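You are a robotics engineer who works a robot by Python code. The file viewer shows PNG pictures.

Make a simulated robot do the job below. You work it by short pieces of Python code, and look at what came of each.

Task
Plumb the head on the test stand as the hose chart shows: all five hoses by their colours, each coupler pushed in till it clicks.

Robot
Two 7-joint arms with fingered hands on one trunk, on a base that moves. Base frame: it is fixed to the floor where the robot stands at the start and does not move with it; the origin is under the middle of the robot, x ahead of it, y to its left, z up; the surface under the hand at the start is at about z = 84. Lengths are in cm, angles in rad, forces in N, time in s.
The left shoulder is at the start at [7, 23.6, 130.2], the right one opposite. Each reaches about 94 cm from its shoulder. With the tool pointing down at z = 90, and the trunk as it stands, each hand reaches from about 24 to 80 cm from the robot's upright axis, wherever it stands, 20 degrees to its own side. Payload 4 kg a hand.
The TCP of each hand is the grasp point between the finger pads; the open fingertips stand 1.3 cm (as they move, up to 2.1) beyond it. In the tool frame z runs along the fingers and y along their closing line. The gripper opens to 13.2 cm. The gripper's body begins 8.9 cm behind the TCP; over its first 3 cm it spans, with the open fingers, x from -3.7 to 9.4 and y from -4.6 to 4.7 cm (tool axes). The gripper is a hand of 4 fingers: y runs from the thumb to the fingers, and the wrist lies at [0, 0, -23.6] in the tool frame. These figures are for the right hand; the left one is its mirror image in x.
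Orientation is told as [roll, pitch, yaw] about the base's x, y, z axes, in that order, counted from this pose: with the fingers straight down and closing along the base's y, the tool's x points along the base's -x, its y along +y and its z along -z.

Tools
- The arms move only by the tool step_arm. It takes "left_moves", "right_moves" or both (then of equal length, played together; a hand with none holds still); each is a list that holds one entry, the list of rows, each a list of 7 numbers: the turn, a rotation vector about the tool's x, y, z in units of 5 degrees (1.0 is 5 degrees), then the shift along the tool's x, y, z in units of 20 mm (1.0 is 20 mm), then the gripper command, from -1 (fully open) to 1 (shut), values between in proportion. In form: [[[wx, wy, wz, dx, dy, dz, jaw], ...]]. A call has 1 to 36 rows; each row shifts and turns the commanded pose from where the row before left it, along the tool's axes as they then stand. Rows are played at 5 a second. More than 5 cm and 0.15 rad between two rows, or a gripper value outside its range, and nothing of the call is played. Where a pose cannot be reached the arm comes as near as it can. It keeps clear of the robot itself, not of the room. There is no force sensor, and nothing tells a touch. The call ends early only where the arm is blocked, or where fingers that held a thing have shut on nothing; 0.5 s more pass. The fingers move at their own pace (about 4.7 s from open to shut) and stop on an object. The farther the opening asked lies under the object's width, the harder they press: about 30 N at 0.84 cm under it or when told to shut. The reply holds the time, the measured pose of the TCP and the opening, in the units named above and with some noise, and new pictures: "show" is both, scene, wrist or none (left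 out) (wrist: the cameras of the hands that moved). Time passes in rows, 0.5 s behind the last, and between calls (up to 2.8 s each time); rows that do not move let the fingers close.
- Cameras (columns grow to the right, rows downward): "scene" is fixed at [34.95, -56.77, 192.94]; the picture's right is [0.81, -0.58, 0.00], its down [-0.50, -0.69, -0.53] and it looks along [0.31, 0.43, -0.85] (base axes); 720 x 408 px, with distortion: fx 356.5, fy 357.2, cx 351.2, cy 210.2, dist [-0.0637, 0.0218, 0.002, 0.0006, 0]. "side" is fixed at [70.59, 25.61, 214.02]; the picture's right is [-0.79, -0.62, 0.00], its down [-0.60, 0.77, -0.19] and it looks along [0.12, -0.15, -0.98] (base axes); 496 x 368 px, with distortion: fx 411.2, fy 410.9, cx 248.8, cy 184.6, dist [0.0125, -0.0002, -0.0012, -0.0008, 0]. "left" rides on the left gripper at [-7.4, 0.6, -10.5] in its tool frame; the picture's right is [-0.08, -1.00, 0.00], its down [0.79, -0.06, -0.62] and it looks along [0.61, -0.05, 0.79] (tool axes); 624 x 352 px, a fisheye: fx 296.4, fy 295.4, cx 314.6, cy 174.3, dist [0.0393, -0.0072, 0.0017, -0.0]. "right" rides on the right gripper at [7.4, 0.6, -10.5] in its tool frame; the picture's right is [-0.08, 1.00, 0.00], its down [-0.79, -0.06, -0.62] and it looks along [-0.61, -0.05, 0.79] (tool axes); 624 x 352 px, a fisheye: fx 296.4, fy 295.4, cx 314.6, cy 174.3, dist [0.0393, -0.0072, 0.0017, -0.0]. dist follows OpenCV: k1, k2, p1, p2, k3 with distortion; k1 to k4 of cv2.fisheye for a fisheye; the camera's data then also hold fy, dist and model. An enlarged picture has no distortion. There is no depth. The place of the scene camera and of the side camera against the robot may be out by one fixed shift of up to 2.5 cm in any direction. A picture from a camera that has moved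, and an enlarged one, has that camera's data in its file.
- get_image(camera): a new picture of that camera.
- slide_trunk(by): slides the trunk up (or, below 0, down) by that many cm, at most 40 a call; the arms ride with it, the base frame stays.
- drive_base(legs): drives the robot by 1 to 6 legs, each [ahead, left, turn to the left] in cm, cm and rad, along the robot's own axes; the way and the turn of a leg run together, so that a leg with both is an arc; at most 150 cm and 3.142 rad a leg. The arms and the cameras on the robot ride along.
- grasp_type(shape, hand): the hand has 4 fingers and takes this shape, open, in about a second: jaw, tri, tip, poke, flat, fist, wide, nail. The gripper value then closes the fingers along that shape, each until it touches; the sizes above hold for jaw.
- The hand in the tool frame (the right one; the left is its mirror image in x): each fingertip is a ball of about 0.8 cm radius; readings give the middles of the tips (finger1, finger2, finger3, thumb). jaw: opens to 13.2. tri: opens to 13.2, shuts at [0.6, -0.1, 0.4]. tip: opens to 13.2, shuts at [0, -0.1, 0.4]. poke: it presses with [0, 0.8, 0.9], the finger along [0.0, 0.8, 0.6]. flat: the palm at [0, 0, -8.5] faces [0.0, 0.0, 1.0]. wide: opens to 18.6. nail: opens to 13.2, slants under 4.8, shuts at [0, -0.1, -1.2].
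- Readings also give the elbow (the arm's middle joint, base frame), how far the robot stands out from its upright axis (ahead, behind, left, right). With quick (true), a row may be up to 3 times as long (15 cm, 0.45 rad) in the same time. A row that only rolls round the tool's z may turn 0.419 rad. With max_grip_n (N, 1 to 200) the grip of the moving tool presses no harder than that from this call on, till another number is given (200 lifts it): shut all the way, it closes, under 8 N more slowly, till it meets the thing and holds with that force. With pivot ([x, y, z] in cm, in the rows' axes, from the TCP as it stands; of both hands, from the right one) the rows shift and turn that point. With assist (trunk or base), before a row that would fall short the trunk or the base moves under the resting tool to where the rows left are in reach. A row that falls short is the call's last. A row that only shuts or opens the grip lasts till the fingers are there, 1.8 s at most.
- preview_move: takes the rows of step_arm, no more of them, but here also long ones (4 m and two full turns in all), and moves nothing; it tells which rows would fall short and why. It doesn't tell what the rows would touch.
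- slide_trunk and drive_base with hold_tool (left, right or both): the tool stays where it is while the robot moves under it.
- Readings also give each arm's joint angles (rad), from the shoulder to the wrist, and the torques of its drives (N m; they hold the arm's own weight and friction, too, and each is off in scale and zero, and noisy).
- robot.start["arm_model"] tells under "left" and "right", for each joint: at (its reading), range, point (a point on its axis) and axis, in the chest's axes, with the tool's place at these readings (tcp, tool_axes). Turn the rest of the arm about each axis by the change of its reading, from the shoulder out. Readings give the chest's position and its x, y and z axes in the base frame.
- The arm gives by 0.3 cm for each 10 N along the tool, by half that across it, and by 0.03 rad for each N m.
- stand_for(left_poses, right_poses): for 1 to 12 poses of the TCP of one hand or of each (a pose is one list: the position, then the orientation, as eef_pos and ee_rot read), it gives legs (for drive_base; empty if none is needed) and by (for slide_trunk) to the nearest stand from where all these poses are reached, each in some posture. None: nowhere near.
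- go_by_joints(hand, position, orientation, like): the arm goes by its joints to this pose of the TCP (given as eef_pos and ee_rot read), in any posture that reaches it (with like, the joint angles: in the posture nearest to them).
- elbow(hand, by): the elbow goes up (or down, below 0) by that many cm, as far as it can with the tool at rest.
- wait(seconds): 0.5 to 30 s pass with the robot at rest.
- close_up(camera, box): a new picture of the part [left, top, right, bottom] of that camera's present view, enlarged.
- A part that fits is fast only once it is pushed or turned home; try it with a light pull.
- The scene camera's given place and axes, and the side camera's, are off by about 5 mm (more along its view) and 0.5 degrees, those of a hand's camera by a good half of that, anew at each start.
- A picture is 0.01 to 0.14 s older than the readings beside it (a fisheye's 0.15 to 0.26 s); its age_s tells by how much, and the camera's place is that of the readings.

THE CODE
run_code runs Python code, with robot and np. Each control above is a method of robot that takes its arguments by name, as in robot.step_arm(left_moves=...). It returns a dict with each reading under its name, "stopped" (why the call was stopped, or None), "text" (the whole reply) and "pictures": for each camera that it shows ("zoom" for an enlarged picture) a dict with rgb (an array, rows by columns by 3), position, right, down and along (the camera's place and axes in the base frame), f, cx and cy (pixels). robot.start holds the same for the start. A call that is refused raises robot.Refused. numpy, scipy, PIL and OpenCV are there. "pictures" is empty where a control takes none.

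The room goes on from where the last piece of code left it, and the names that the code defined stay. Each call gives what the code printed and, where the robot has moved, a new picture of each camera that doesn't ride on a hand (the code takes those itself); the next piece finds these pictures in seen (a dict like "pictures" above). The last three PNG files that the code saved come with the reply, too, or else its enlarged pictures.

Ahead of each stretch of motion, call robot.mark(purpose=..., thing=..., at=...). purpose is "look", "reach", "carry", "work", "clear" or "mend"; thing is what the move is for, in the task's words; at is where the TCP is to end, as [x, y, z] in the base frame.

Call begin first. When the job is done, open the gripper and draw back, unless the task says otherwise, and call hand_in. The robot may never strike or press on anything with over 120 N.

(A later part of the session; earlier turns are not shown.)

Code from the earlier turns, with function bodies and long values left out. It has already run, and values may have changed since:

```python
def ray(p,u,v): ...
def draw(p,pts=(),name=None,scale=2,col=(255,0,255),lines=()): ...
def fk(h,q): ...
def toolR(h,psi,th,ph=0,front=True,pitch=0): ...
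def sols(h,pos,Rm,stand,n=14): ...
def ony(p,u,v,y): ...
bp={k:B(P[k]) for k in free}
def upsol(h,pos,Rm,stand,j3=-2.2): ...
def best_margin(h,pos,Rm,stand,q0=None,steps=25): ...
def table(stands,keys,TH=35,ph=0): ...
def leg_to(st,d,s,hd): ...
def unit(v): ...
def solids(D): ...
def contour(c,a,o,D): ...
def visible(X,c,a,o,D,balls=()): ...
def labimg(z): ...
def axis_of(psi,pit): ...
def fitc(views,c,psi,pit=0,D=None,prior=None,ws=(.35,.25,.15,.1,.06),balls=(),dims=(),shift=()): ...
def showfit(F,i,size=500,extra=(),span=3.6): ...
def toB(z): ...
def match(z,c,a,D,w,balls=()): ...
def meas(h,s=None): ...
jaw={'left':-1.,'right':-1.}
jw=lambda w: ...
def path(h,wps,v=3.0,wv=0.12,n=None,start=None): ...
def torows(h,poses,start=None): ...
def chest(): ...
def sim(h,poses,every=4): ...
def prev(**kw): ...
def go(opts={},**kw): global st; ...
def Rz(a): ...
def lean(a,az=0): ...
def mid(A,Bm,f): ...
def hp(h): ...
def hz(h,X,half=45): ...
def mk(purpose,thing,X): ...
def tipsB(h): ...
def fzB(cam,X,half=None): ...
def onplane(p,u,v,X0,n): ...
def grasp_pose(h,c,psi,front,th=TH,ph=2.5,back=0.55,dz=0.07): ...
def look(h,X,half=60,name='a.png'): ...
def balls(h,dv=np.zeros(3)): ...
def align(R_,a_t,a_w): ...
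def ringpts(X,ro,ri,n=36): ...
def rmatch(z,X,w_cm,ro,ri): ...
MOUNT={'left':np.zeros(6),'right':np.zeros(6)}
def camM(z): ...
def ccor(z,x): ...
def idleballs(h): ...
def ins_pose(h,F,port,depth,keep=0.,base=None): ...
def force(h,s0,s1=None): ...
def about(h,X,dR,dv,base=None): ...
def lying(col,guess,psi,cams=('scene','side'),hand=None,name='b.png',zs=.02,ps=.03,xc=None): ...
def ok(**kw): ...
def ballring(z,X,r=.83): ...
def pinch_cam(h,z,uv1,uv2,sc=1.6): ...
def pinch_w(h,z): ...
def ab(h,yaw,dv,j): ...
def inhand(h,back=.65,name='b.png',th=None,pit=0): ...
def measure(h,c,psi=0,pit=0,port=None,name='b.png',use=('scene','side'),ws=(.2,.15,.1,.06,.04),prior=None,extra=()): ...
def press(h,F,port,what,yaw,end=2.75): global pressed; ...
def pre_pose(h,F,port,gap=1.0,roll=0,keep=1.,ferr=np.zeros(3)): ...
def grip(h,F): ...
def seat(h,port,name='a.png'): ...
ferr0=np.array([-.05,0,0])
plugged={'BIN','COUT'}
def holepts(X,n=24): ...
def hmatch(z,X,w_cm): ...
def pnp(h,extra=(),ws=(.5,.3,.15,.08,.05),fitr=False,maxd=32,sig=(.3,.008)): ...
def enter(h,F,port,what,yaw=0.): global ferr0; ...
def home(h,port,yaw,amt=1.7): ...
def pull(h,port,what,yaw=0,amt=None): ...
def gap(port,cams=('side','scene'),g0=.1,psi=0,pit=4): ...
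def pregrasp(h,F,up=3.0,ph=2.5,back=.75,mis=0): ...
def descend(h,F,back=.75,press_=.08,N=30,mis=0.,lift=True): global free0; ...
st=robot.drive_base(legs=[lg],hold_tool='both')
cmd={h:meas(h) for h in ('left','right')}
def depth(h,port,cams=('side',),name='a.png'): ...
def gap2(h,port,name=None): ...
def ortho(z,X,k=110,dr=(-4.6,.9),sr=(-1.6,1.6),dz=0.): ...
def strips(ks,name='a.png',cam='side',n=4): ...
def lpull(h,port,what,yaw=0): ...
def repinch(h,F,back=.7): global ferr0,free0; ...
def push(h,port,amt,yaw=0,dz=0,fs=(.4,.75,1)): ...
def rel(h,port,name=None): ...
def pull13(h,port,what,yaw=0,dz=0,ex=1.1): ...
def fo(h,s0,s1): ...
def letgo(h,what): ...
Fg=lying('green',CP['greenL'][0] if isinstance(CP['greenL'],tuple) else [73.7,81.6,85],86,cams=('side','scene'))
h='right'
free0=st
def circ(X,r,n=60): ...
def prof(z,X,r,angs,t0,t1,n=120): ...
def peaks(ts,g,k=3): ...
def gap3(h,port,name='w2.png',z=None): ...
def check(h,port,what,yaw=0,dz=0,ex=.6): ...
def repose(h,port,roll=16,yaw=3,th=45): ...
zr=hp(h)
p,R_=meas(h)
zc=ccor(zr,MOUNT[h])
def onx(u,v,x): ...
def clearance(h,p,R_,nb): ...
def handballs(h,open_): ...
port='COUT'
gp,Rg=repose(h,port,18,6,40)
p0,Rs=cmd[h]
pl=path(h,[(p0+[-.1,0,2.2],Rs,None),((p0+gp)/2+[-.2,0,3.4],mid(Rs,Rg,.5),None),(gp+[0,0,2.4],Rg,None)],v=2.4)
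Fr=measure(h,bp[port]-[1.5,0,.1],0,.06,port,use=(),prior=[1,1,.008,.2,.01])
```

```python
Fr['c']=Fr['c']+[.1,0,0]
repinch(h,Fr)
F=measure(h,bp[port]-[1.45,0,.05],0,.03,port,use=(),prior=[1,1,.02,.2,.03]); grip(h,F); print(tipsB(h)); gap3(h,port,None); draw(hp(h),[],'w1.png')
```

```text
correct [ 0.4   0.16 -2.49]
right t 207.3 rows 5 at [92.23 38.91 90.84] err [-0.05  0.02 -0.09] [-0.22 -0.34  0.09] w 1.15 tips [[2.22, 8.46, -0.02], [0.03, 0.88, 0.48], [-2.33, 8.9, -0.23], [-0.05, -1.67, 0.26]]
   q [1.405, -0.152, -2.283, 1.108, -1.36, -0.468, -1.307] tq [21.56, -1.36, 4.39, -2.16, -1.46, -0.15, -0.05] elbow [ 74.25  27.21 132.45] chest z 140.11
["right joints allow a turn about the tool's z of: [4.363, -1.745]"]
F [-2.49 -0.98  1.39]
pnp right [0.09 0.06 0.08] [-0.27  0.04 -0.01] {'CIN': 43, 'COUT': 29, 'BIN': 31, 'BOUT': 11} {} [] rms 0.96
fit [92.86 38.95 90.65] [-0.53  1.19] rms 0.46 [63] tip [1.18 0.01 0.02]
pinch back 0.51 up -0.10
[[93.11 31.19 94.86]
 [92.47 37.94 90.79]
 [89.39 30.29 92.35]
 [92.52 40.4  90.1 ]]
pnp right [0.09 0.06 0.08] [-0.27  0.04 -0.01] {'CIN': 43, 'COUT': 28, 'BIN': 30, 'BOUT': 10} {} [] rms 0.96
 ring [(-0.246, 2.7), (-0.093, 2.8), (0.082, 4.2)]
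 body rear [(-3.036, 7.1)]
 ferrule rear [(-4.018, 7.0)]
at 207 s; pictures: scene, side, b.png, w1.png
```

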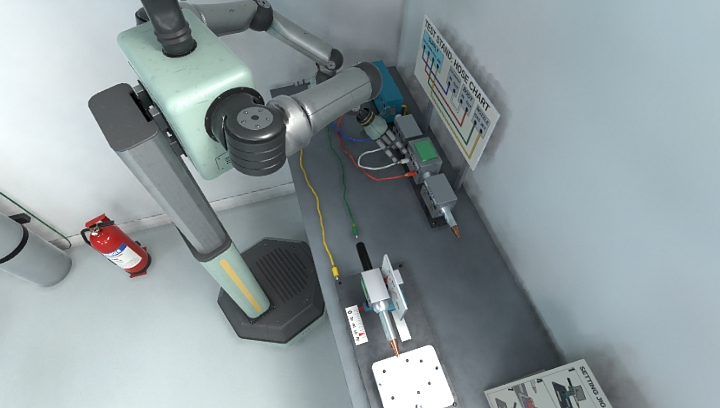

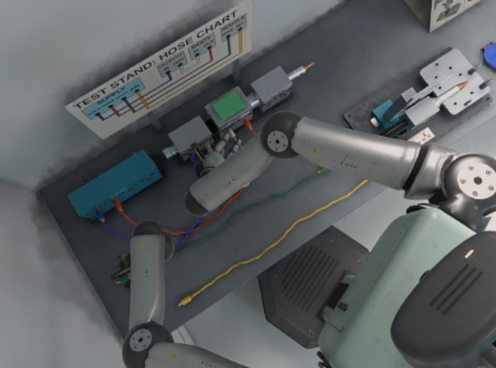

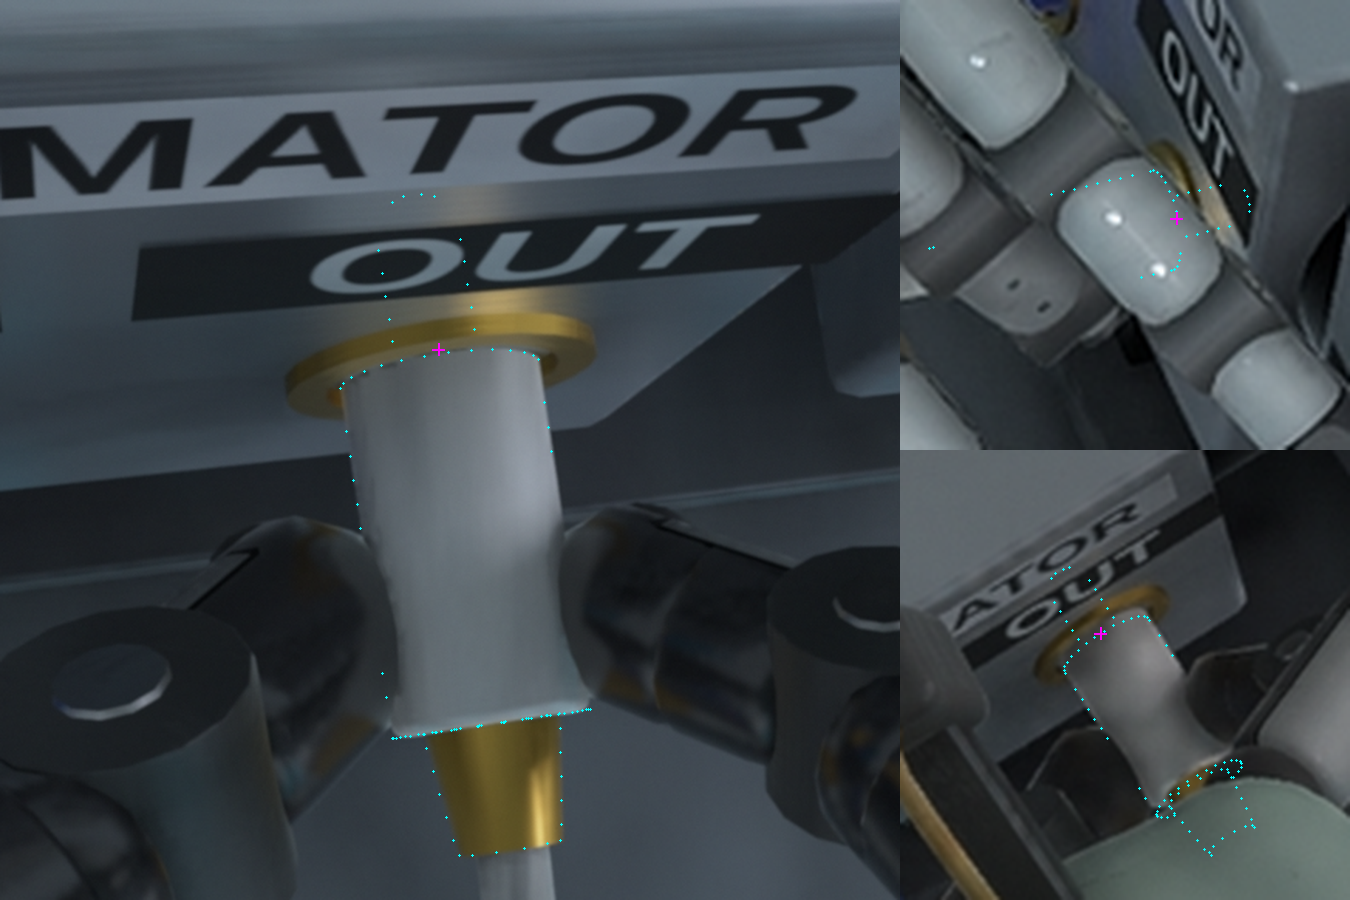

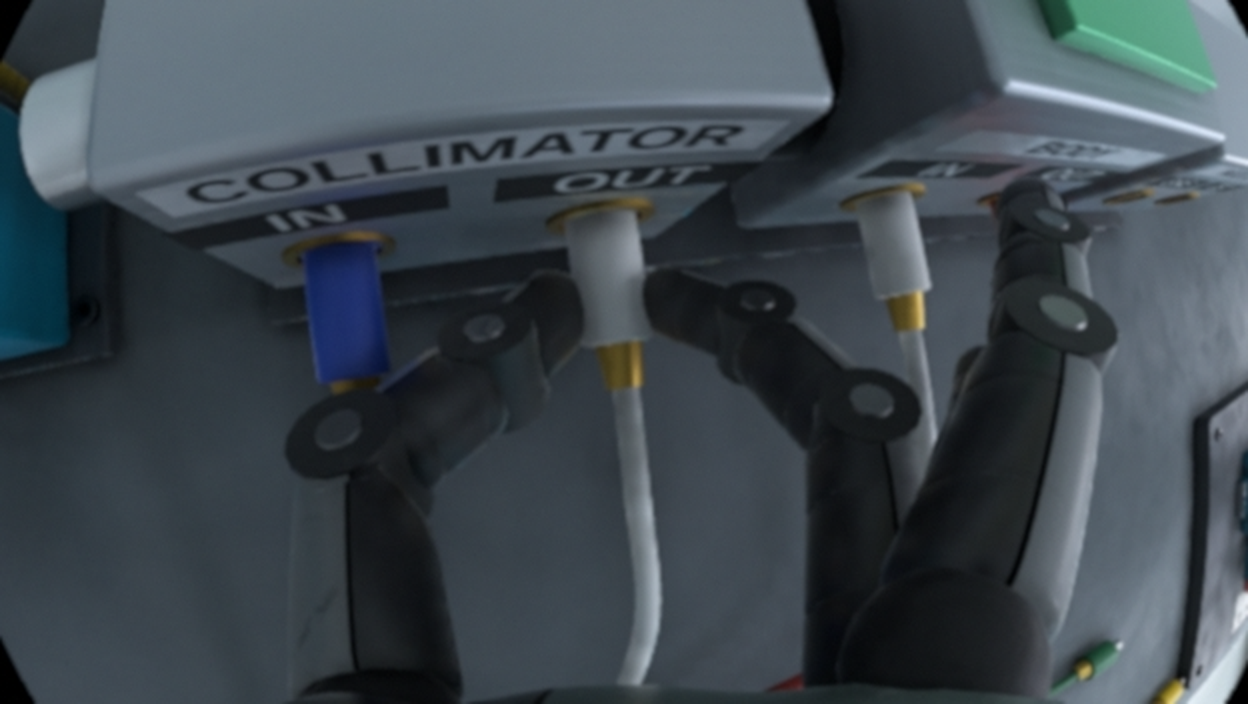

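```python
def push2(h,amt,yaw=0,dz=0,fs=(.3,.6,.85,1)):
    go(**{h:[ab(h,yaw*f,[amt*f,0,dz*f],1.) for f in fs]}); print('F',force(h,free0))
mk('work','white hose coupler: push into COLLIMATOR OUT till it clicks',cmd[h][0]+[.4,0,0])
push2(h,1.95,-2.3,.1); gap3(h,port); print(tipsB(h))
```

```text
right t 208.5 rows 4 at [92.46 39.07 90.67] err [-1.77  0.17 -0.36] [-0.36  1.21  0.25] w 1.2 tips [[2.28, 7.82, 0.36], [0.06, 1.11, 0.44], [-2.33, 7.92, 0.3], [-0.04, -1.46, 0.16]]
   q [1.391, -0.166, -2.278, 1.023, -1.347, -0.419, -1.361] tq [36.23, 5.86, -1.12, -17.53, -0.87, -6.01, -0.05] elbow [ 74.    27.43 132.  ] chest z 139.98
["right joints allow a turn about the tool's z of: [4.538, -1.745]"]
F [31.34  2.44 -0.29]
pnp right [-0.    0.01  0.03] [-0.25 -0.    0.02] {'CIN': 43, 'COUT': 40, 'BIN': 43} {} [] rms 1.23
 ring [(-0.175, 2.4), (-0.017, 2.0), (0.109, 5.1)]
 body rear [(-2.79, 6.2)]
 ferrule rear [(-3.776, 5.1)]
[[93.51 31.82 94.24]
 [92.63 37.89 90.73]
 [89.77 31.32 91.58]
 [92.71 40.39 90.06]]
at 209 s; pictures: scene, side, w2.png
```

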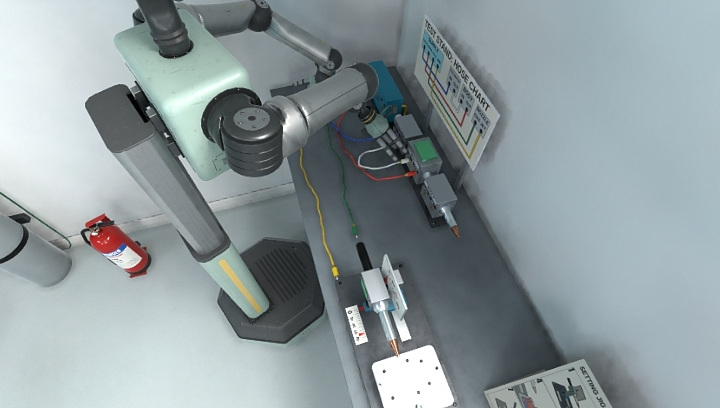

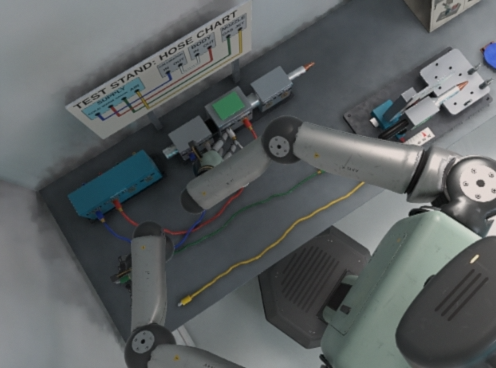

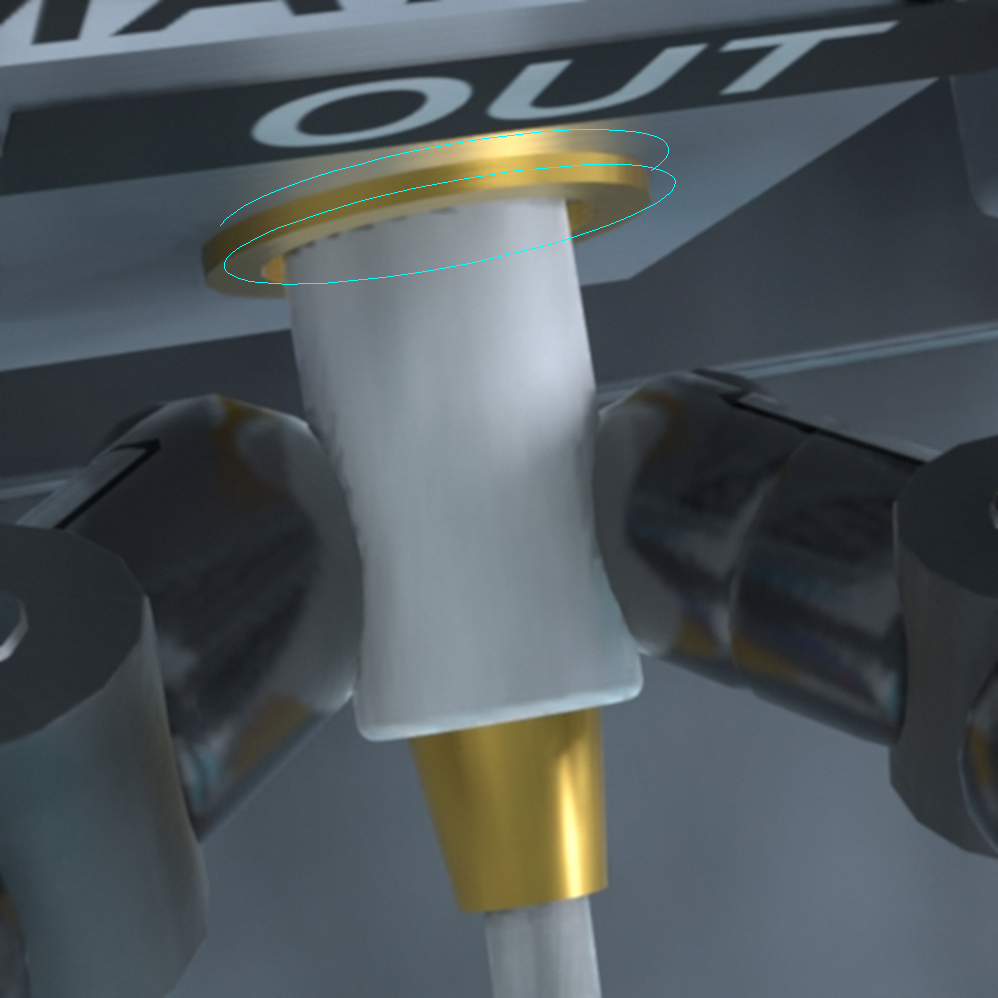

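```python
def check(h,port,what,yaw=0,dz=0,ex=.55):
    e=(meas(h)[0]-cmd[h][0])[0]-ferr0[0]; amt=-e+ex; pa=meas(h)[0]
    pl=[ab(h,yaw*f,[-amt*f,0,dz*f],1.) for f in (.4,.8,1.)]
    mk('work',what+': light pull',pa); go(**{h:pl}); f_=force(h,free0); lag=(meas(h)[0]-cmd[h][0]-ferr0)
    print('F',f_,'moved',meas(h)[0]-pa,'lag',lag); gap3(h,port,'w2.png')
    return lag[0]>.15 and f_[0]<-1.5 and not st['stopped']
okk=check(h,port,'white hose coupler at COLLIMATOR OUT',2.,-.1,ex=.55); print(okk)
if okk: letgo(h,'white hose')
for k in ('CIN','COUT','BIN'): print(k); gap3(h,k,None)
TH=42; Fg=lying('green',Fg['c'],np.degrees(Fg['psi']),(),hand='left',zs=.3); print(tipsB('left')); draw(hp('left'),[],'w1.png')
```

```text
right t 209.6 rows 3 at [92.3  39.01 90.78] err [ 0.34  0.11 -0.15] [-0.03 -0.08 -0.41] w 1.11 tips [[2.28, 7.82, 0.36], [0.01, 0.99, 0.55], [-2.29, 7.74, 0.33], [0.02, -1.57, 0.36]]
   q [1.405, -0.152, -2.276, 1.105, -1.367, -0.466, -1.302] tq [19.98, -2.41, 5.27, 0.65, -1.81, 0.78, 0.04] elbow [ 74.1   27.24 132.55] chest z 140.12
["right joints allow a turn about the tool's z of: [4.363, -1.745]"]
F [-8.98 -2.04  3.65] moved [-0.17 -0.07  0.11] lag [ 0.38  0.29 -0.14]
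pnp right [0.1  0.06 0.03] [-0.29  0.03  0.06] {'CIN': 46, 'COUT': 29, 'BIN': 32, 'BOUT': 18} {} [] rms 0.97
 ring [(-0.246, 2.6), (-0.093, 2.6), (0.065, 4.2)]
 body rear [(-2.904, 7.1)]
 ferrule rear [(-3.897, 5.9)]
True
right t 210.9 rows 1 at [91.79 39.04 90.8 ] err [-0.17  0.15 -0.13] [-0.13 -0.03  0.09] w 2.84 tips [[2.27, 10.25, -1.34], [-0.05, 2.15, 0.45], [-2.22, 10.25, -1.26], [-0.06, -2.42, 0.38]]
   q [1.405, -0.15, -2.276, 1.117, -1.368, -0.469, -1.299] tq [22.72, -0.98, 4.31, -2.84, -1.22, -0.54, -0.08] elbow [ 74.1   27.24 132.55] chest z 140.06
["right joints allow a turn about the tool's z of: [4.363, -1.745]"]
CIN
pnp right [ 0.21  0.03 -0.03] [-0.28  0.09  0.12] {'CIN': 40, 'COUT': 29, 'BIN': 30, 'BOUT': 25} {} [] rms 0.83
 ring [(-0.246, 7.3), (-0.093, 3.5), (0.098, 2.8)]
 body rear [(-2.904, 11.5)]
 ferrule rear [(-3.461, 2.8)]
COUT
pnp right [ 0.21  0.03 -0.03] [-0.28  0.09  0.12] {'CIN': 41, 'COUT': 28, 'BIN': 29, 'BOUT': 25} {} [] rms 0.84
 ring [(-0.099, 2.5), (0.087, 3.7), (0.196, 2.5)]
 body rear [(-2.916, 6.1)]
 ferrule rear [(-3.904, 6.0)]
BIN
pnp right [ 0.21  0.03 -0.03] [-0.28  0.08  0.12] {'CIN': 41, 'COUT': 27, 'BIN': 30, 'BOUT': 25} {} [] rms 0.82
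 ring [(-0.241, 2.1), (-0.088, 3.0), (0.103, 2.9)]
 body rear [(-2.91, 4.3)]
 ferrule rear [(-3.891, 5.6)]
green [73.52 81.61 85.08] [83.94  1.65] 0.67 [68]
[[63.72 82.72 90.96]
 [71.27 81.44 87.91]
 [63.24 79.22 87.89]
 [75.88 80.98 87.8 ]]
at 211 s; pictures: scene, side, w2.png, b.png, w1.png
```

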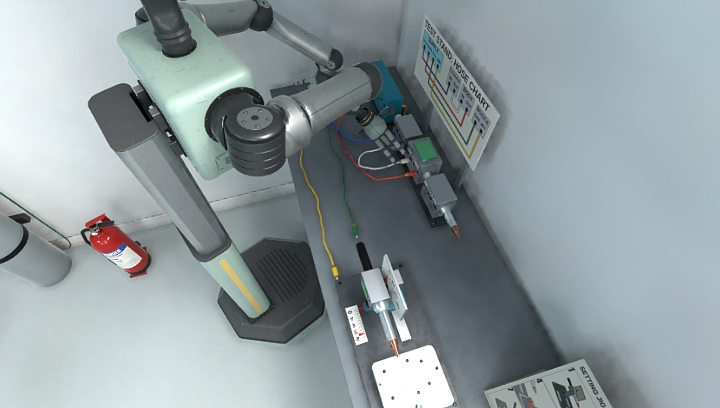

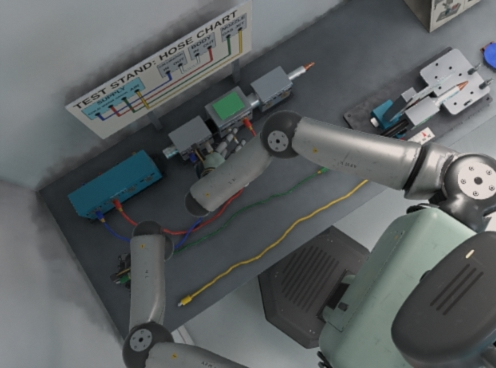

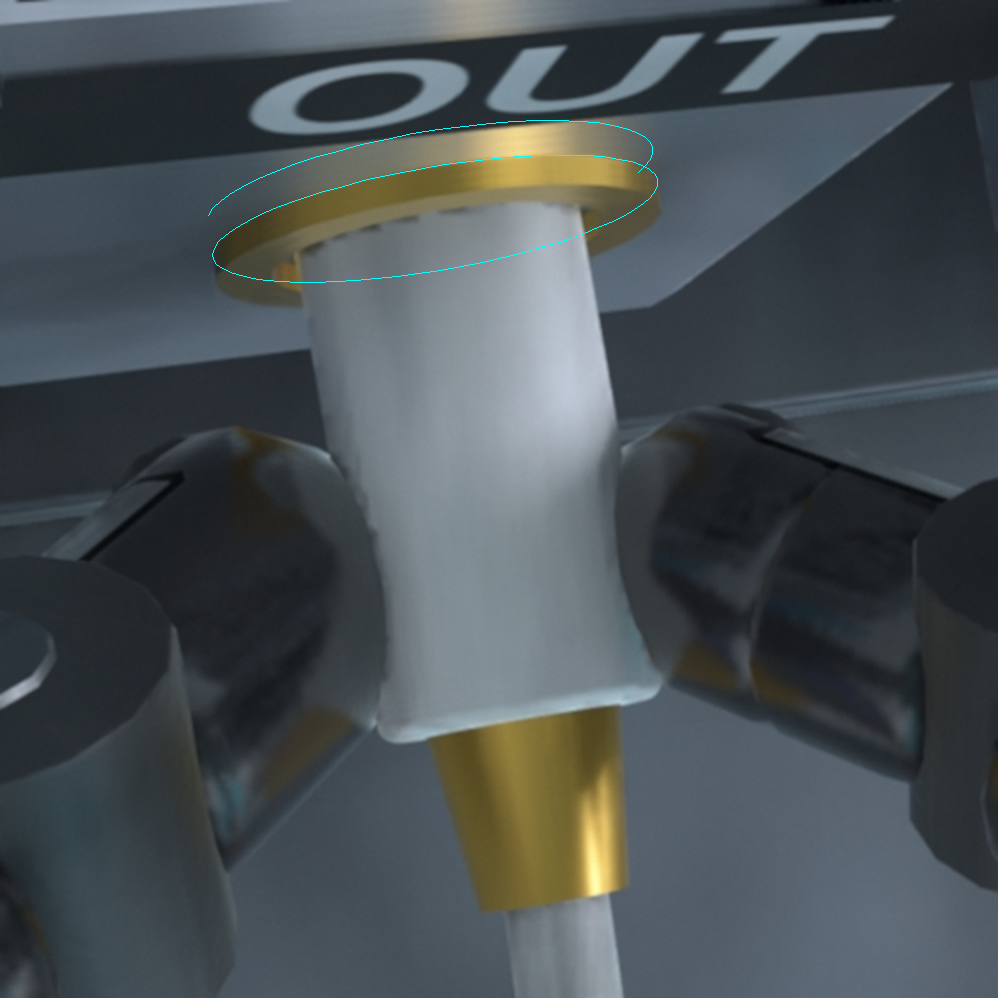

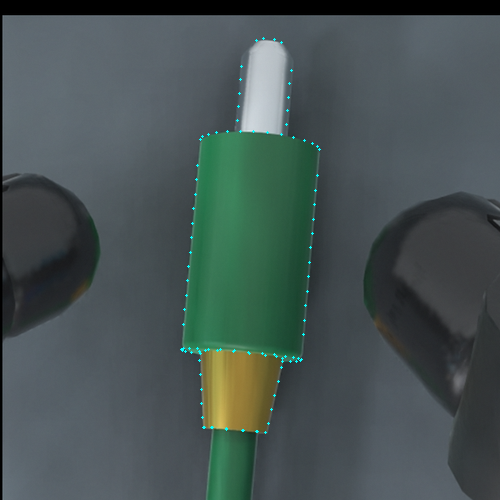

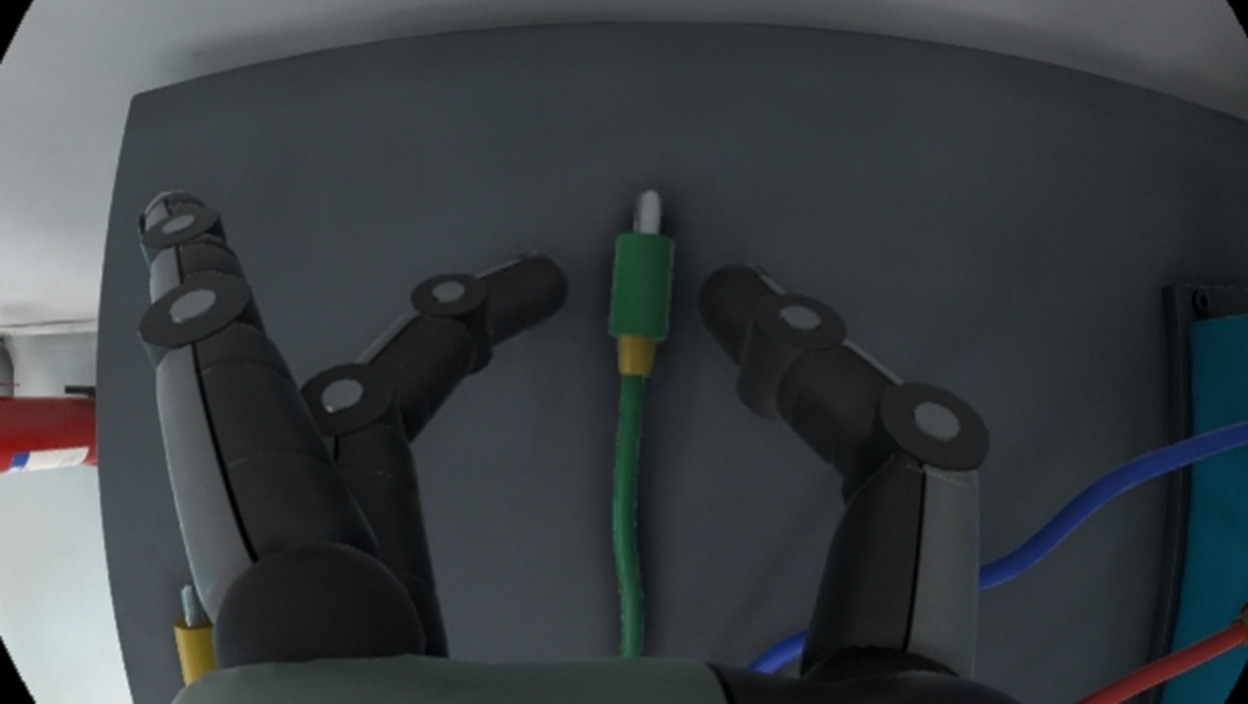

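```python
h='left'; TH=42
mk('reach','green hose, left coupler',cmd[h][0]-[0,0,3]); Fi=descend(h,Fg,mis=3)
FgR=lying('green',[68.5,11.5,85],-94,cams=('scene',),name='w1.png')
```

```text
correct [-0.11 -0.1  -3.03] 0.5399274121219291
left t 215.7 rows 11 at [73.18 80.9  87.76] err [-0.11  0.26 -0.14] [-0.    0.1  -0.51] w 1.22 tips [[-2.29, 7.67, 0.39], [0.02, 0.94, 0.44], [2.24, 7.65, 0.39], [-0.03, -1.64, 0.28]]
   q [1.25, 0.379, -1.962, 1.168, -1.372, -0.738, -1.047] tq [19.57, 0.2, 6.87, -0.52, -0.52, -0.6, -0.27] elbow [ 54.    72.38 128.28] chest z 140.07
["left joints allow a turn about the tool's z of: [2.094, -6.283]"]
F [ 0.12 -0.5  -0.7 ]
in hand [73.59 81.55 87.15] [83.69  2.5 ] rms 0.46 [50] pinch back 0.71 up 0.37
green [68.52 11.66 85.  ] [-94.67   0.75] 0.3 [74]
at 216 s; pictures: scene, side, b.png, w1.png
```

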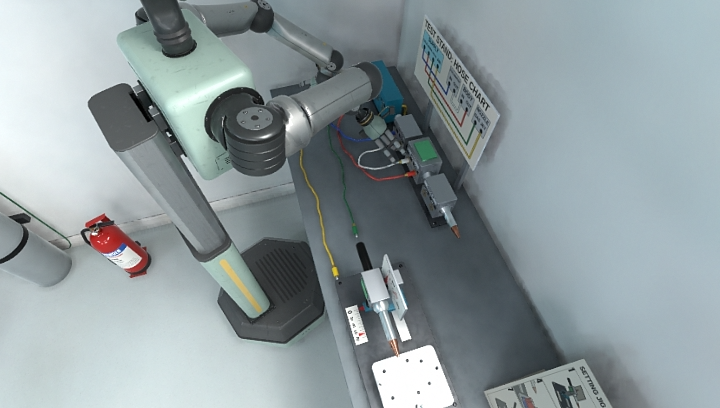

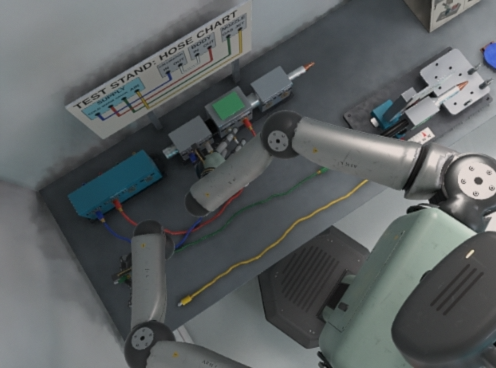

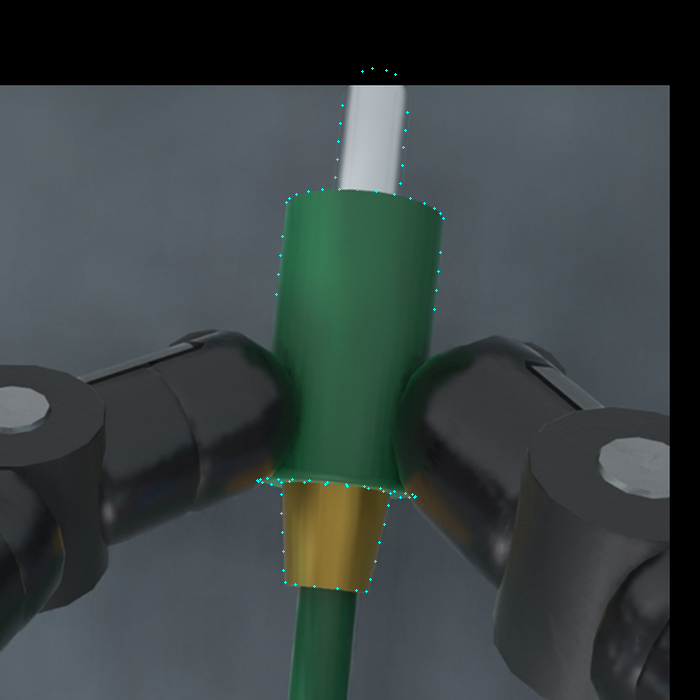

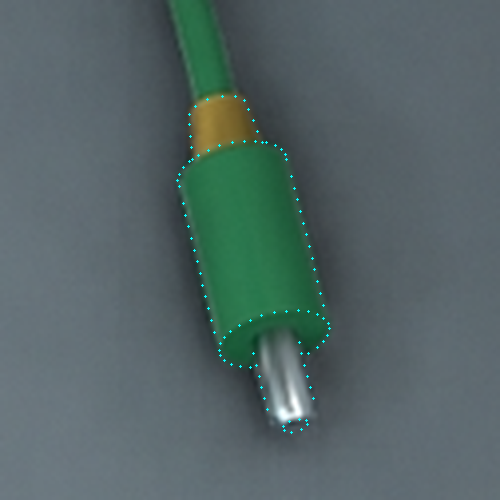

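```python
port='ARGON'
for roll in (4,8,12,16):
    pi_,Ri=pre_pose(h,Fi,port,gap=-1.65,roll=roll,keep=0); print(roll,clearance(h,pi_,Ri,('WARM','COLD')))
pi_,Ri=pre_pose(h,Fi,port,gap=1.1,roll=11,keep=0,ferr=meas(h)[0]-cmd[h][0]); p0,Rs=cmd[h]
wl=[(np.array([74.5,78,94.]),mid(Rs,Ri,.12),1.),(np.array([82.5,68.5,96.]),mid(Rs,Ri,.65),1.),(np.array([88.2,65.5,93.2]),mid(Rs,Ri,.97),1.),(pi_,Ri,1.)]
gpR,RgR=pregrasp('right',FgR,up=7,mis=3); pr0,RR0=cmd['right']
wr=[(pr0+[-.3,0,3.2],RR0,None),(np.array([85.,33.,97.]),mid(RR0,RgR,.25),None),(np.array([73.,19.,95.5]),mid(RR0,RgR,.85),None),(gpR+[0,1,0],RgR,None)]
a=path('left',wl); b=path('right',wr); print(len(a),len(b)); n=max(len(a),len(b)); a=path('left',wl,n=n); b=path('right',wr,n=n)
sim('left',a); sim('right',b); print(ok(left=a,right=b))
```

```text
4 {'thumb': 5.54, 'face': -0.58, 'idle': 0.56}
8 {'thumb': 5.56, 'face': -0.58, 'idle': 0.78}
12 {'thumb': 5.56, 'face': -0.58, 'idle': 1.0}
16 {'thumb': 5.56, 'face': -0.58, 'idle': 1.23}
15 17
0 [ 1.26  0.38 -1.94  1.2  -1.41 -0.75 -1.05] err 0.000 elbow [ 53.77  72.64 128.84] wrist [ 75.99  63.7  113.96]
4 [ 1.41  0.39 -2.02  1.48 -1.46 -0.77 -1.08] err 0.000 elbow [ 54.68  73.46 133.4 ] wrist [ 74.16  58.87 119.17]
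8 [ 1.43  0.41 -2.02  1.61 -1.26 -0.9  -1.52] err 0.000 elbow [ 54.37  74.03 134.19] wrist [ 72.3   57.08 120.55]
12 [ 1.49  0.47 -2.12  1.65 -0.76 -0.85 -2.22] err 0.000 elbow [ 53.13  75.7  135.78] wrist [ 70.66  60.1  120.15]
16 [ 1.44  0.42 -2.2   1.46 -0.42 -0.65 -2.67] err 0.000 elbow [ 53.92  74.49 134.  ] wrist [ 72.19  62.69 116.06]
0 [ 1.42 -0.13 -2.24  1.14 -1.39 -0.48 -1.31] err 0.000 elbow [ 74.79  26.74 133.16] wrist [ 75.98  49.54 116.61]
4 [ 1.63 -0.24 -2.42  1.42 -1.47 -0.08 -0.7 ] err 0.000 elbow [ 73.41  29.77 139.64] wrist [ 69.88  49.09 119.41]
8 [ 1.65 -0.21 -2.46  1.54 -1.47  0.18 -0.22] err 0.000 elbow [ 74.    29.04 140.3 ] wrist [ 68.96  46.57 118.79]
12 [ 1.61 -0.01 -2.39  1.69 -1.47  0.25  0.2 ] err 0.000 elbow [ 77.59  23.29 139.28] wrist [ 70.74  41.28 118.67]
16 [ 1.48  0.24 -2.31  1.83 -1.47  0.13  0.5 ] err 0.000 elbow [ 80.08  15.11 134.86] wrist [ 71.31  34.18 116.02]
left hand would fall short: row 4 (row 4: the arm would meet the other arm; short by 0.8 cm and 0.052 rad; another posture of the arm reaches the last pose; with assist the robot looks for a place from which the rows are in reach)
right hand would fall short: row 4 (row 4: the arm would meet the other arm; short by 2.3 cm and 0.105 rad; another posture of the arm reaches the last pose; with assist the robot looks for a place from which the rows are in reach)
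left fingertips at the last pose, as now bent (base frame): [[109.9, 39.1, 94.4], [106.5, 33.7, 91.3], [106.7, 40.8, 91.5], [105.7, 31.2, 90.8]]
right fingertips at the last pose, as now bent (base frame): [[59.5, -5.4, 95.2], [66.9, -8.5, 92.0], [60.9, -2.3, 92.1], [71.0, -10.5, 91.9]]
False
at 216 s; pictures: scene, side
```

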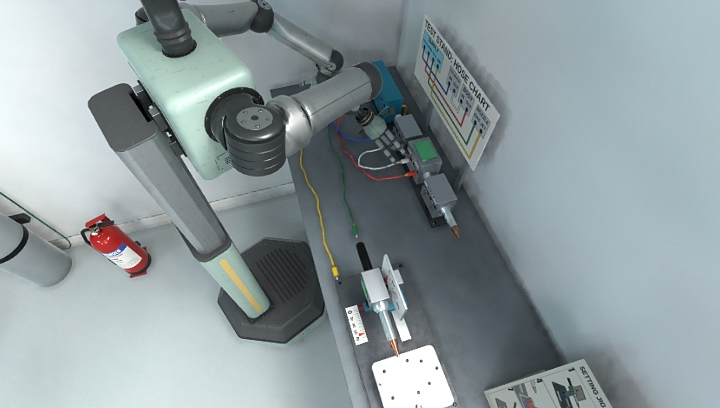

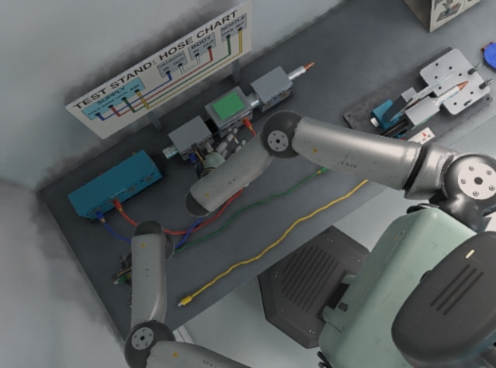

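```python
def pad(h,pl,before,n): 
    out=[(*cmd[h],jaw[h])]*before+pl; return out+[pl[-1]]*(n-len(out))
wr=[(pr0+[-.3,0,3.2],RR0,None),(np.array([86.,30.,97.]),mid(RR0,RgR,.18),None),(np.array([74.,17.5,95.5]),mid(RR0,RgR,.8),None),(gpR+[0,1,0],RgR,None)]
a=path('left',wl); b=path('right',wr); n=max(len(a)+5,len(b)); a=pad('left',a,5,n); b=path('right',wr,n=max(len(b),n-2)); b=pad('right',b,0,n)
sim('right',b); g=ok(left=a,right=b); print(n,g)
if g:
    mk('carry','green hose coupler to ARGON (right hand goes to its other end)',pi_); go(left=a,right=b); free0=st
    F=measure(h,bp[port]-[3.9,0,0],port=port,use=(),ws=(.35,.3,.2,.15,.1,.06,.04),prior=[1,1,.3,.3,.15]); grip(h,F); print(tipsB(h))
```

```text
0 [ 1.42 -0.13 -2.24  1.14 -1.39 -0.48 -1.31] err 0.000 elbow [ 74.79  26.75 133.14] wrist [ 75.98  49.54 116.59]
4 [ 1.63 -0.12 -2.38  1.54 -1.47 -0.24 -0.79] err 0.000 elbow [ 75.77  26.52 139.78] wrist [ 71.04  45.77 119.73]
8 [ 1.66 -0.13 -2.45  1.66 -1.47 -0.01 -0.34] err 0.000 elbow [ 75.67  26.67 140.74] wrist [ 69.02  43.25 118.91]
12 [ 1.63 -0.02 -2.43  1.72 -1.47  0.16  0.06] err 0.000 elbow [ 77.48  23.53 139.8 ] wrist [ 70.36  40.56 118.49]
16 [ 1.51  0.2  -2.33  1.82 -1.46  0.15  0.46] err 0.000 elbow [ 79.93  16.25 135.74] wrist [ 71.29  35.   116.53]
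19 [ 1.48  0.24 -2.31  1.83 -1.47  0.13  0.5 ] err 0.000 elbow [ 80.08  15.11 134.86] wrist [ 71.31  34.18 116.02]
20 True
left t 220.7 rows 20 at [89.52 65.54 91.31] err [-0.16  0.23 -0.18] [-0.15 -0.17  0.14] w 1.02 tips [[-2.28, 7.6, 0.39], [-0.03, 0.96, 0.5], [2.24, 7.65, 0.39], [0.02, -1.53, 0.3]]
   q [1.517, 0.379, -2.328, 1.491, -0.382, -0.627, -2.557] tq [20.54, 0.82, 8.13, -1.11, 1.0, -0.7, -0.2] elbow [ 55.13  73.29 135.98] chest z 139.91
right t 220.7 rows 20 at [68.24 13.72 92.31] err [-0.17  0.01 -0.02] [-0.13 -0.23 -0.16] w 2.79 tips [[2.27, 10.25, -1.34], [-0.05, 2.15, 0.45], [-2.22, 10.25, -1.26], [-0.06, -2.42, 0.38]]
   q [1.58, 0.134, -2.456, 1.873, -1.297, 0.218, 0.572] tq [18.03, -0.46, 4.06, 0.75, -1.39, 0.51, -0.11] elbow [ 79.5   18.12 137.67] chest z 139.91
["left joints allow a turn about the tool's z of: [0.524, -6.283]", "right joints allow a turn about the tool's z of: [2.443, -3.491]"]
pnp left [ 0.05  0.27 -0.28] [-0.1  -0.19  0.4 ] {'COLD': 39, 'WARM': 44, 'ARGON': 52, 'AIR': 51} {'ARGON': 24, 'AIR': 24} [] rms 0.70
fit [90.64 65.16 90.67] [-0.1   1.25] rms 0.49 [47] tip [-1.05 -0.12  0.04]
pinch back 0.72 up 0.50
[[91.08 72.77 94.22]
 [89.8  66.58 91.18]
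 [87.6  73.29 91.39]
 [89.78 64.12 90.72]]
at 221 s; pictures: scene, side, b.png
```

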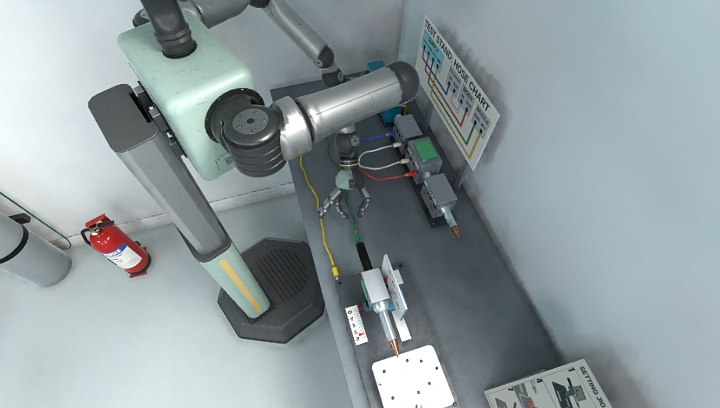

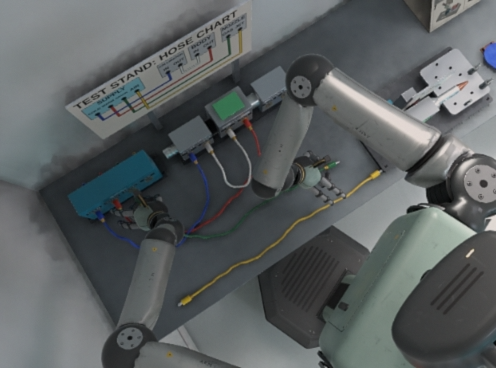

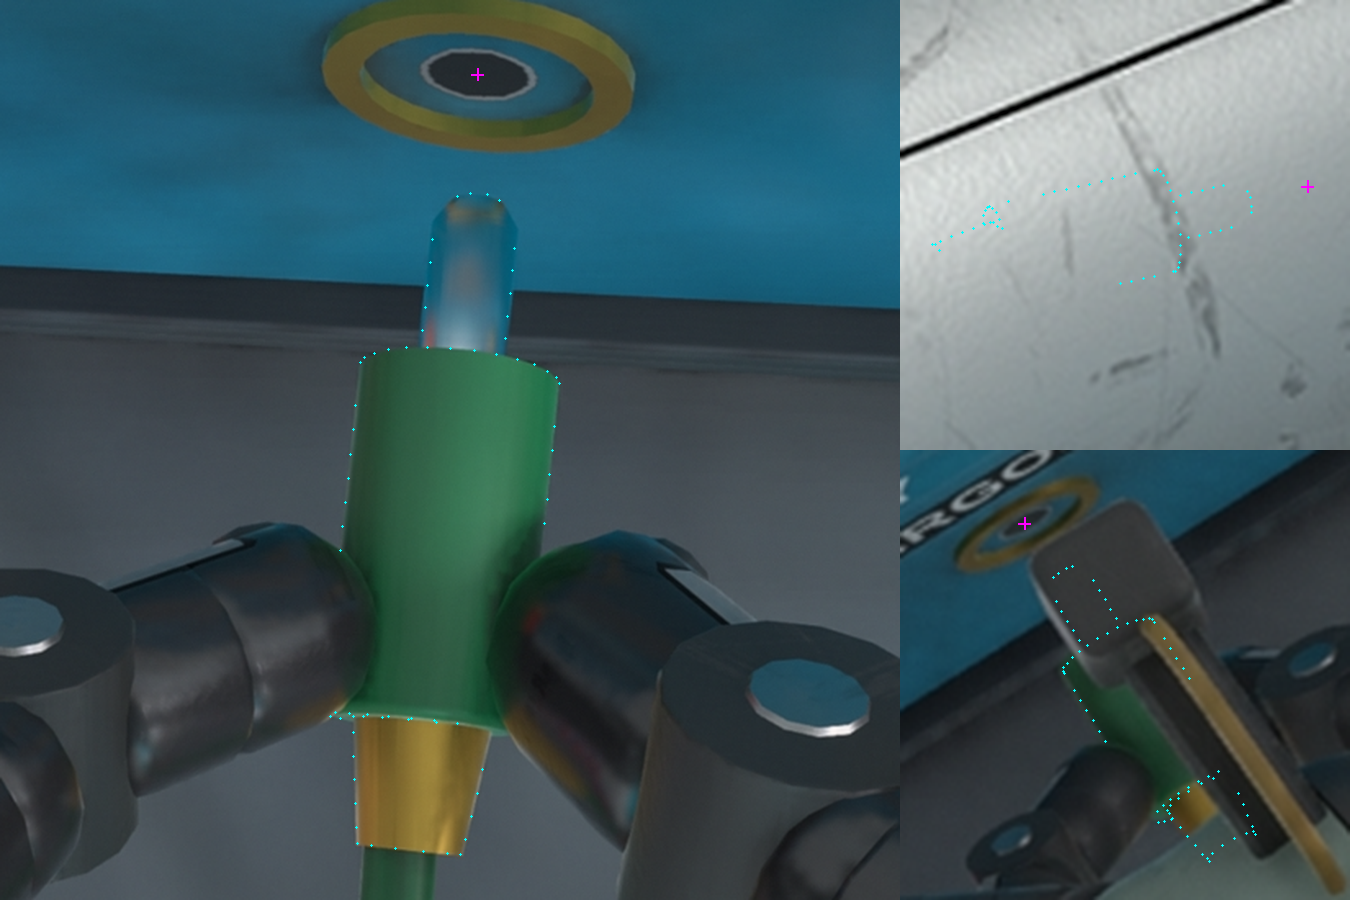

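```python
e=enter(h,F,port,'green hose coupler: push into ARGON till it clicks',1.); print(e)
if e:
    plugged.add(port)
    push2(h,2.05,1.5,-0.05,fs=(.3,.58,.82,1)); gap3(h,port); print(tipsB(h))
```

```text
left t 222.4 rows 6 at [91.28 65.26 91.42] err [-0.35 -0.1  -0.11] [ 0.13 -0.01 -0.26] w 1.01 tips [[-2.29, 7.75, 0.22], [-0.04, 0.89, 0.39], [2.34, 7.81, 0.38], [-0.04, -1.5, 0.26]]
   q [1.504, 0.333, -2.293, 1.405, -0.45, -0.571, -2.536] tq [22.18, -0.68, 8.67, -2.35, 1.57, -0.98, -0.24] elbow [ 55.86  72.07 135.85] chest z 139.88
["left joints allow a turn about the tool's z of: [0.698, -6.109]"]
F [ 4.31  0.25 -1.25] lag [-0.19 -0.33  0.07]
True
left t 223.5 rows 4 at [92.37 65.38 91.26] err [-1.31  0.03 -0.22] [-0.02  0.81 -0.44] w 1.13 tips [[-2.27, 7.83, 0.36], [-0.01, 1.06, 0.47], [2.34, 7.81, 0.38], [-0.06, -1.4, 0.15]]
   q [1.485, 0.293, -2.271, 1.323, -0.492, -0.527, -2.52] tq [28.59, -2.87, 13.41, -7.08, 4.56, -2.48, -0.06] elbow [ 56.77  70.58 135.05] chest z 140.02
["left joints allow a turn about the tool's z of: [0.698, -5.934]"]
F [21.45  1.13 -2.93]
pnp left [-0.06  0.34 -0.26] [-0.09 -0.33  0.59] {'COLD': 7, 'WARM': 24, 'ARGON': 24, 'AIR': 39} {'AIR': 24} [] rms 0.68
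 ring [(0.038, 4.5), (0.18, 2.0), (0.267, 2.5)]
 body rear [(-2.759, 6.0)]
 ferrule rear [(-3.756, 6.9)]
[[93.75 72.87 94.2 ]
 [92.58 66.52 91.16]
 [90.09 73.21 91.43]
 [92.63 64.06 90.85]]
at 223 s; pictures: scene, side, w2.png
```

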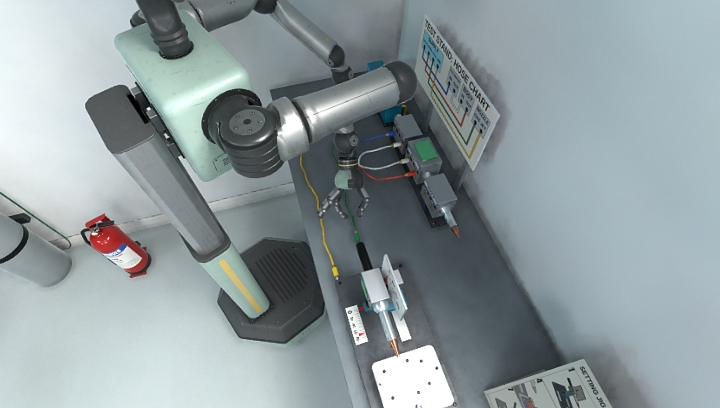

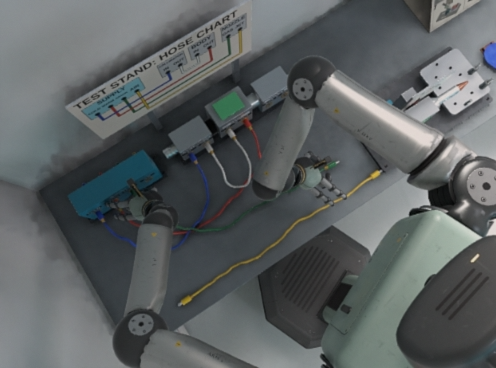

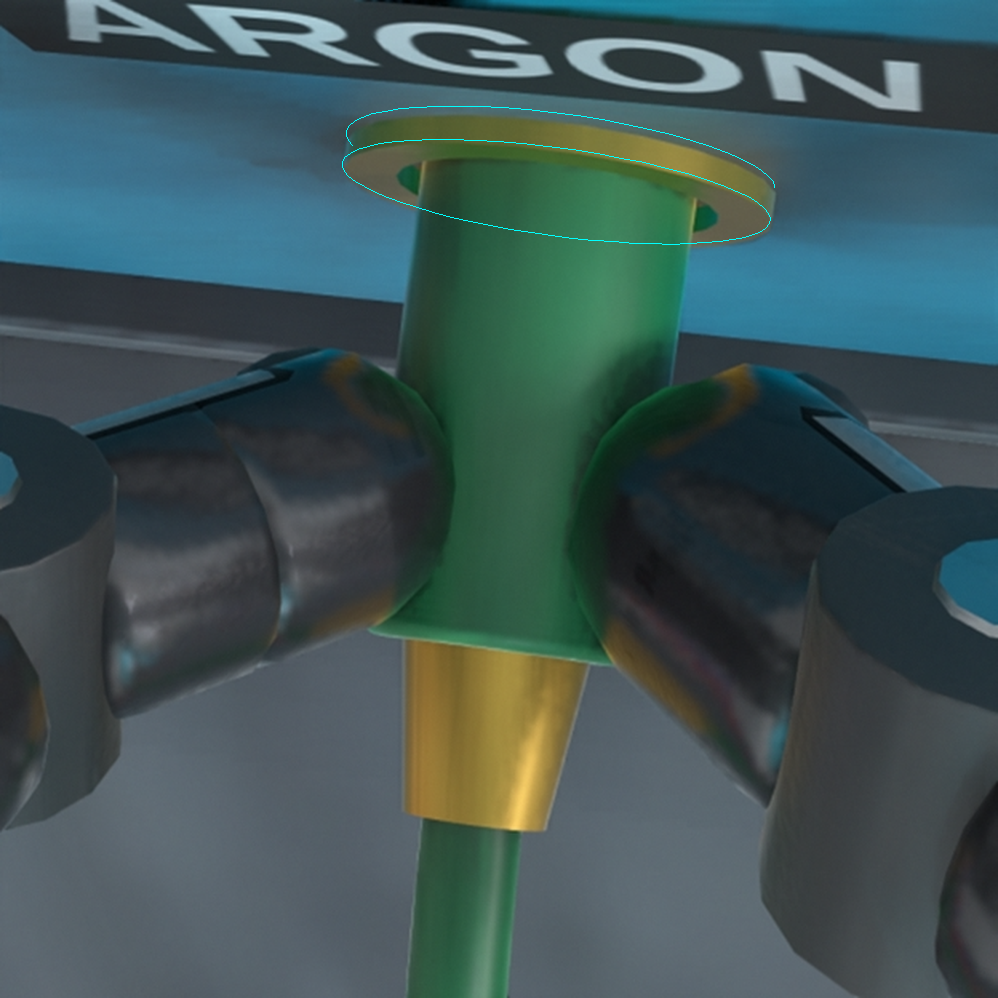

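```python
okk=check(h,port,'green hose coupler at ARGON',-1.5,0,ex=.6); print(okk)
if okk: letgo(h,'green hose')
gap3(h,port,None)
FgR=lying('green',[68.5,9.5,85],-94,cams=('scene',),hand='right',zs=.05)
FyL=lying('yel',[58.2,69.5,85],90,cams=('side',),name=None)
draw(hp('right'),[],'w1.png'); print(tipsB('right'))
```

```text
left t 224.5 rows 3 at [92.26 65.52 91.37] err [ 0.33  0.16 -0.11] [-0.27 -0.31 -0.02] w 1.09 tips [[-2.29, 7.7, 0.41], [-0.01, 1.06, 0.47], [2.22, 7.7, 0.39], [-0.06, -1.4, 0.15]]
   q [1.499, 0.325, -2.288, 1.381, -0.449, -0.56, -2.534] tq [19.14, -0.27, 7.33, -0.27, 0.53, -0.24, -0.2] elbow [ 56.28  71.99 135.42] chest z 139.84
["left joints allow a turn about the tool's z of: [0.698, -6.109]"]
F [-2.21 -0.8  -0.86] moved [-0.11  0.14  0.11] lag [ 0.49 -0.07  0.07]
pnp left [ 0.16  0.26 -0.36] [-0.09 -0.15  0.36] {'COLD': 5, 'WARM': 26, 'ARGON': 23, 'AIR': 38} {'AIR': 24} [] rms 0.64
 ring [(-0.115, 2.0), (0.038, 4.8), (0.202, 2.0)]
 body rear [(-2.778, 6.3)]
 ferrule rear [(-3.77, 7.3)]
True
left t 226.2 rows 1 at [91.88 65.47 91.29] err [-0.05  0.1  -0.19] [-0.34 -0.18  0.19] w 2.85 tips [[-2.37, 10.15, -1.15], [0.04, 2.2, 0.56], [2.24, 10.19, -1.25], [0.02, -2.38, 0.23]]
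   q [1.499, 0.326, -2.288, 1.384, -0.449, -0.559, -2.534] tq [21.34, -0.12, 8.07, -1.57, 0.82, -0.73, -0.2] elbow [ 56.26  71.87 135.46] chest z 139.88
["left joints allow a turn about the tool's z of: [0.698, -6.109]"]
pnp left [ 0.03  0.33 -0.33] [-0.15 -0.23  0.32] {'COLD': 34, 'WARM': 35, 'ARGON': 31, 'AIR': 40} {'AIR': 24} [] rms 0.59
 ring [(-0.115, 1.2), (0.038, 4.4), (0.218, 1.8)]
 body rear [(-2.778, 5.3)]
 ferrule rear [(-3.763, 6.0)]
green [68.35  8.96 84.88] [-96.71   1.86] 0.53 [70, 75]
yel [58.24 69.49 85.  ] [89.99  1.25] 0.3 [64]
[[58.16 14.42 95.17]
 [66.13 13.86 91.97]
 [58.48 17.69 92.1 ]
 [70.67 13.29 91.83]]
at 226 s; pictures: scene, side, w2.png, b.png, w1.png
```

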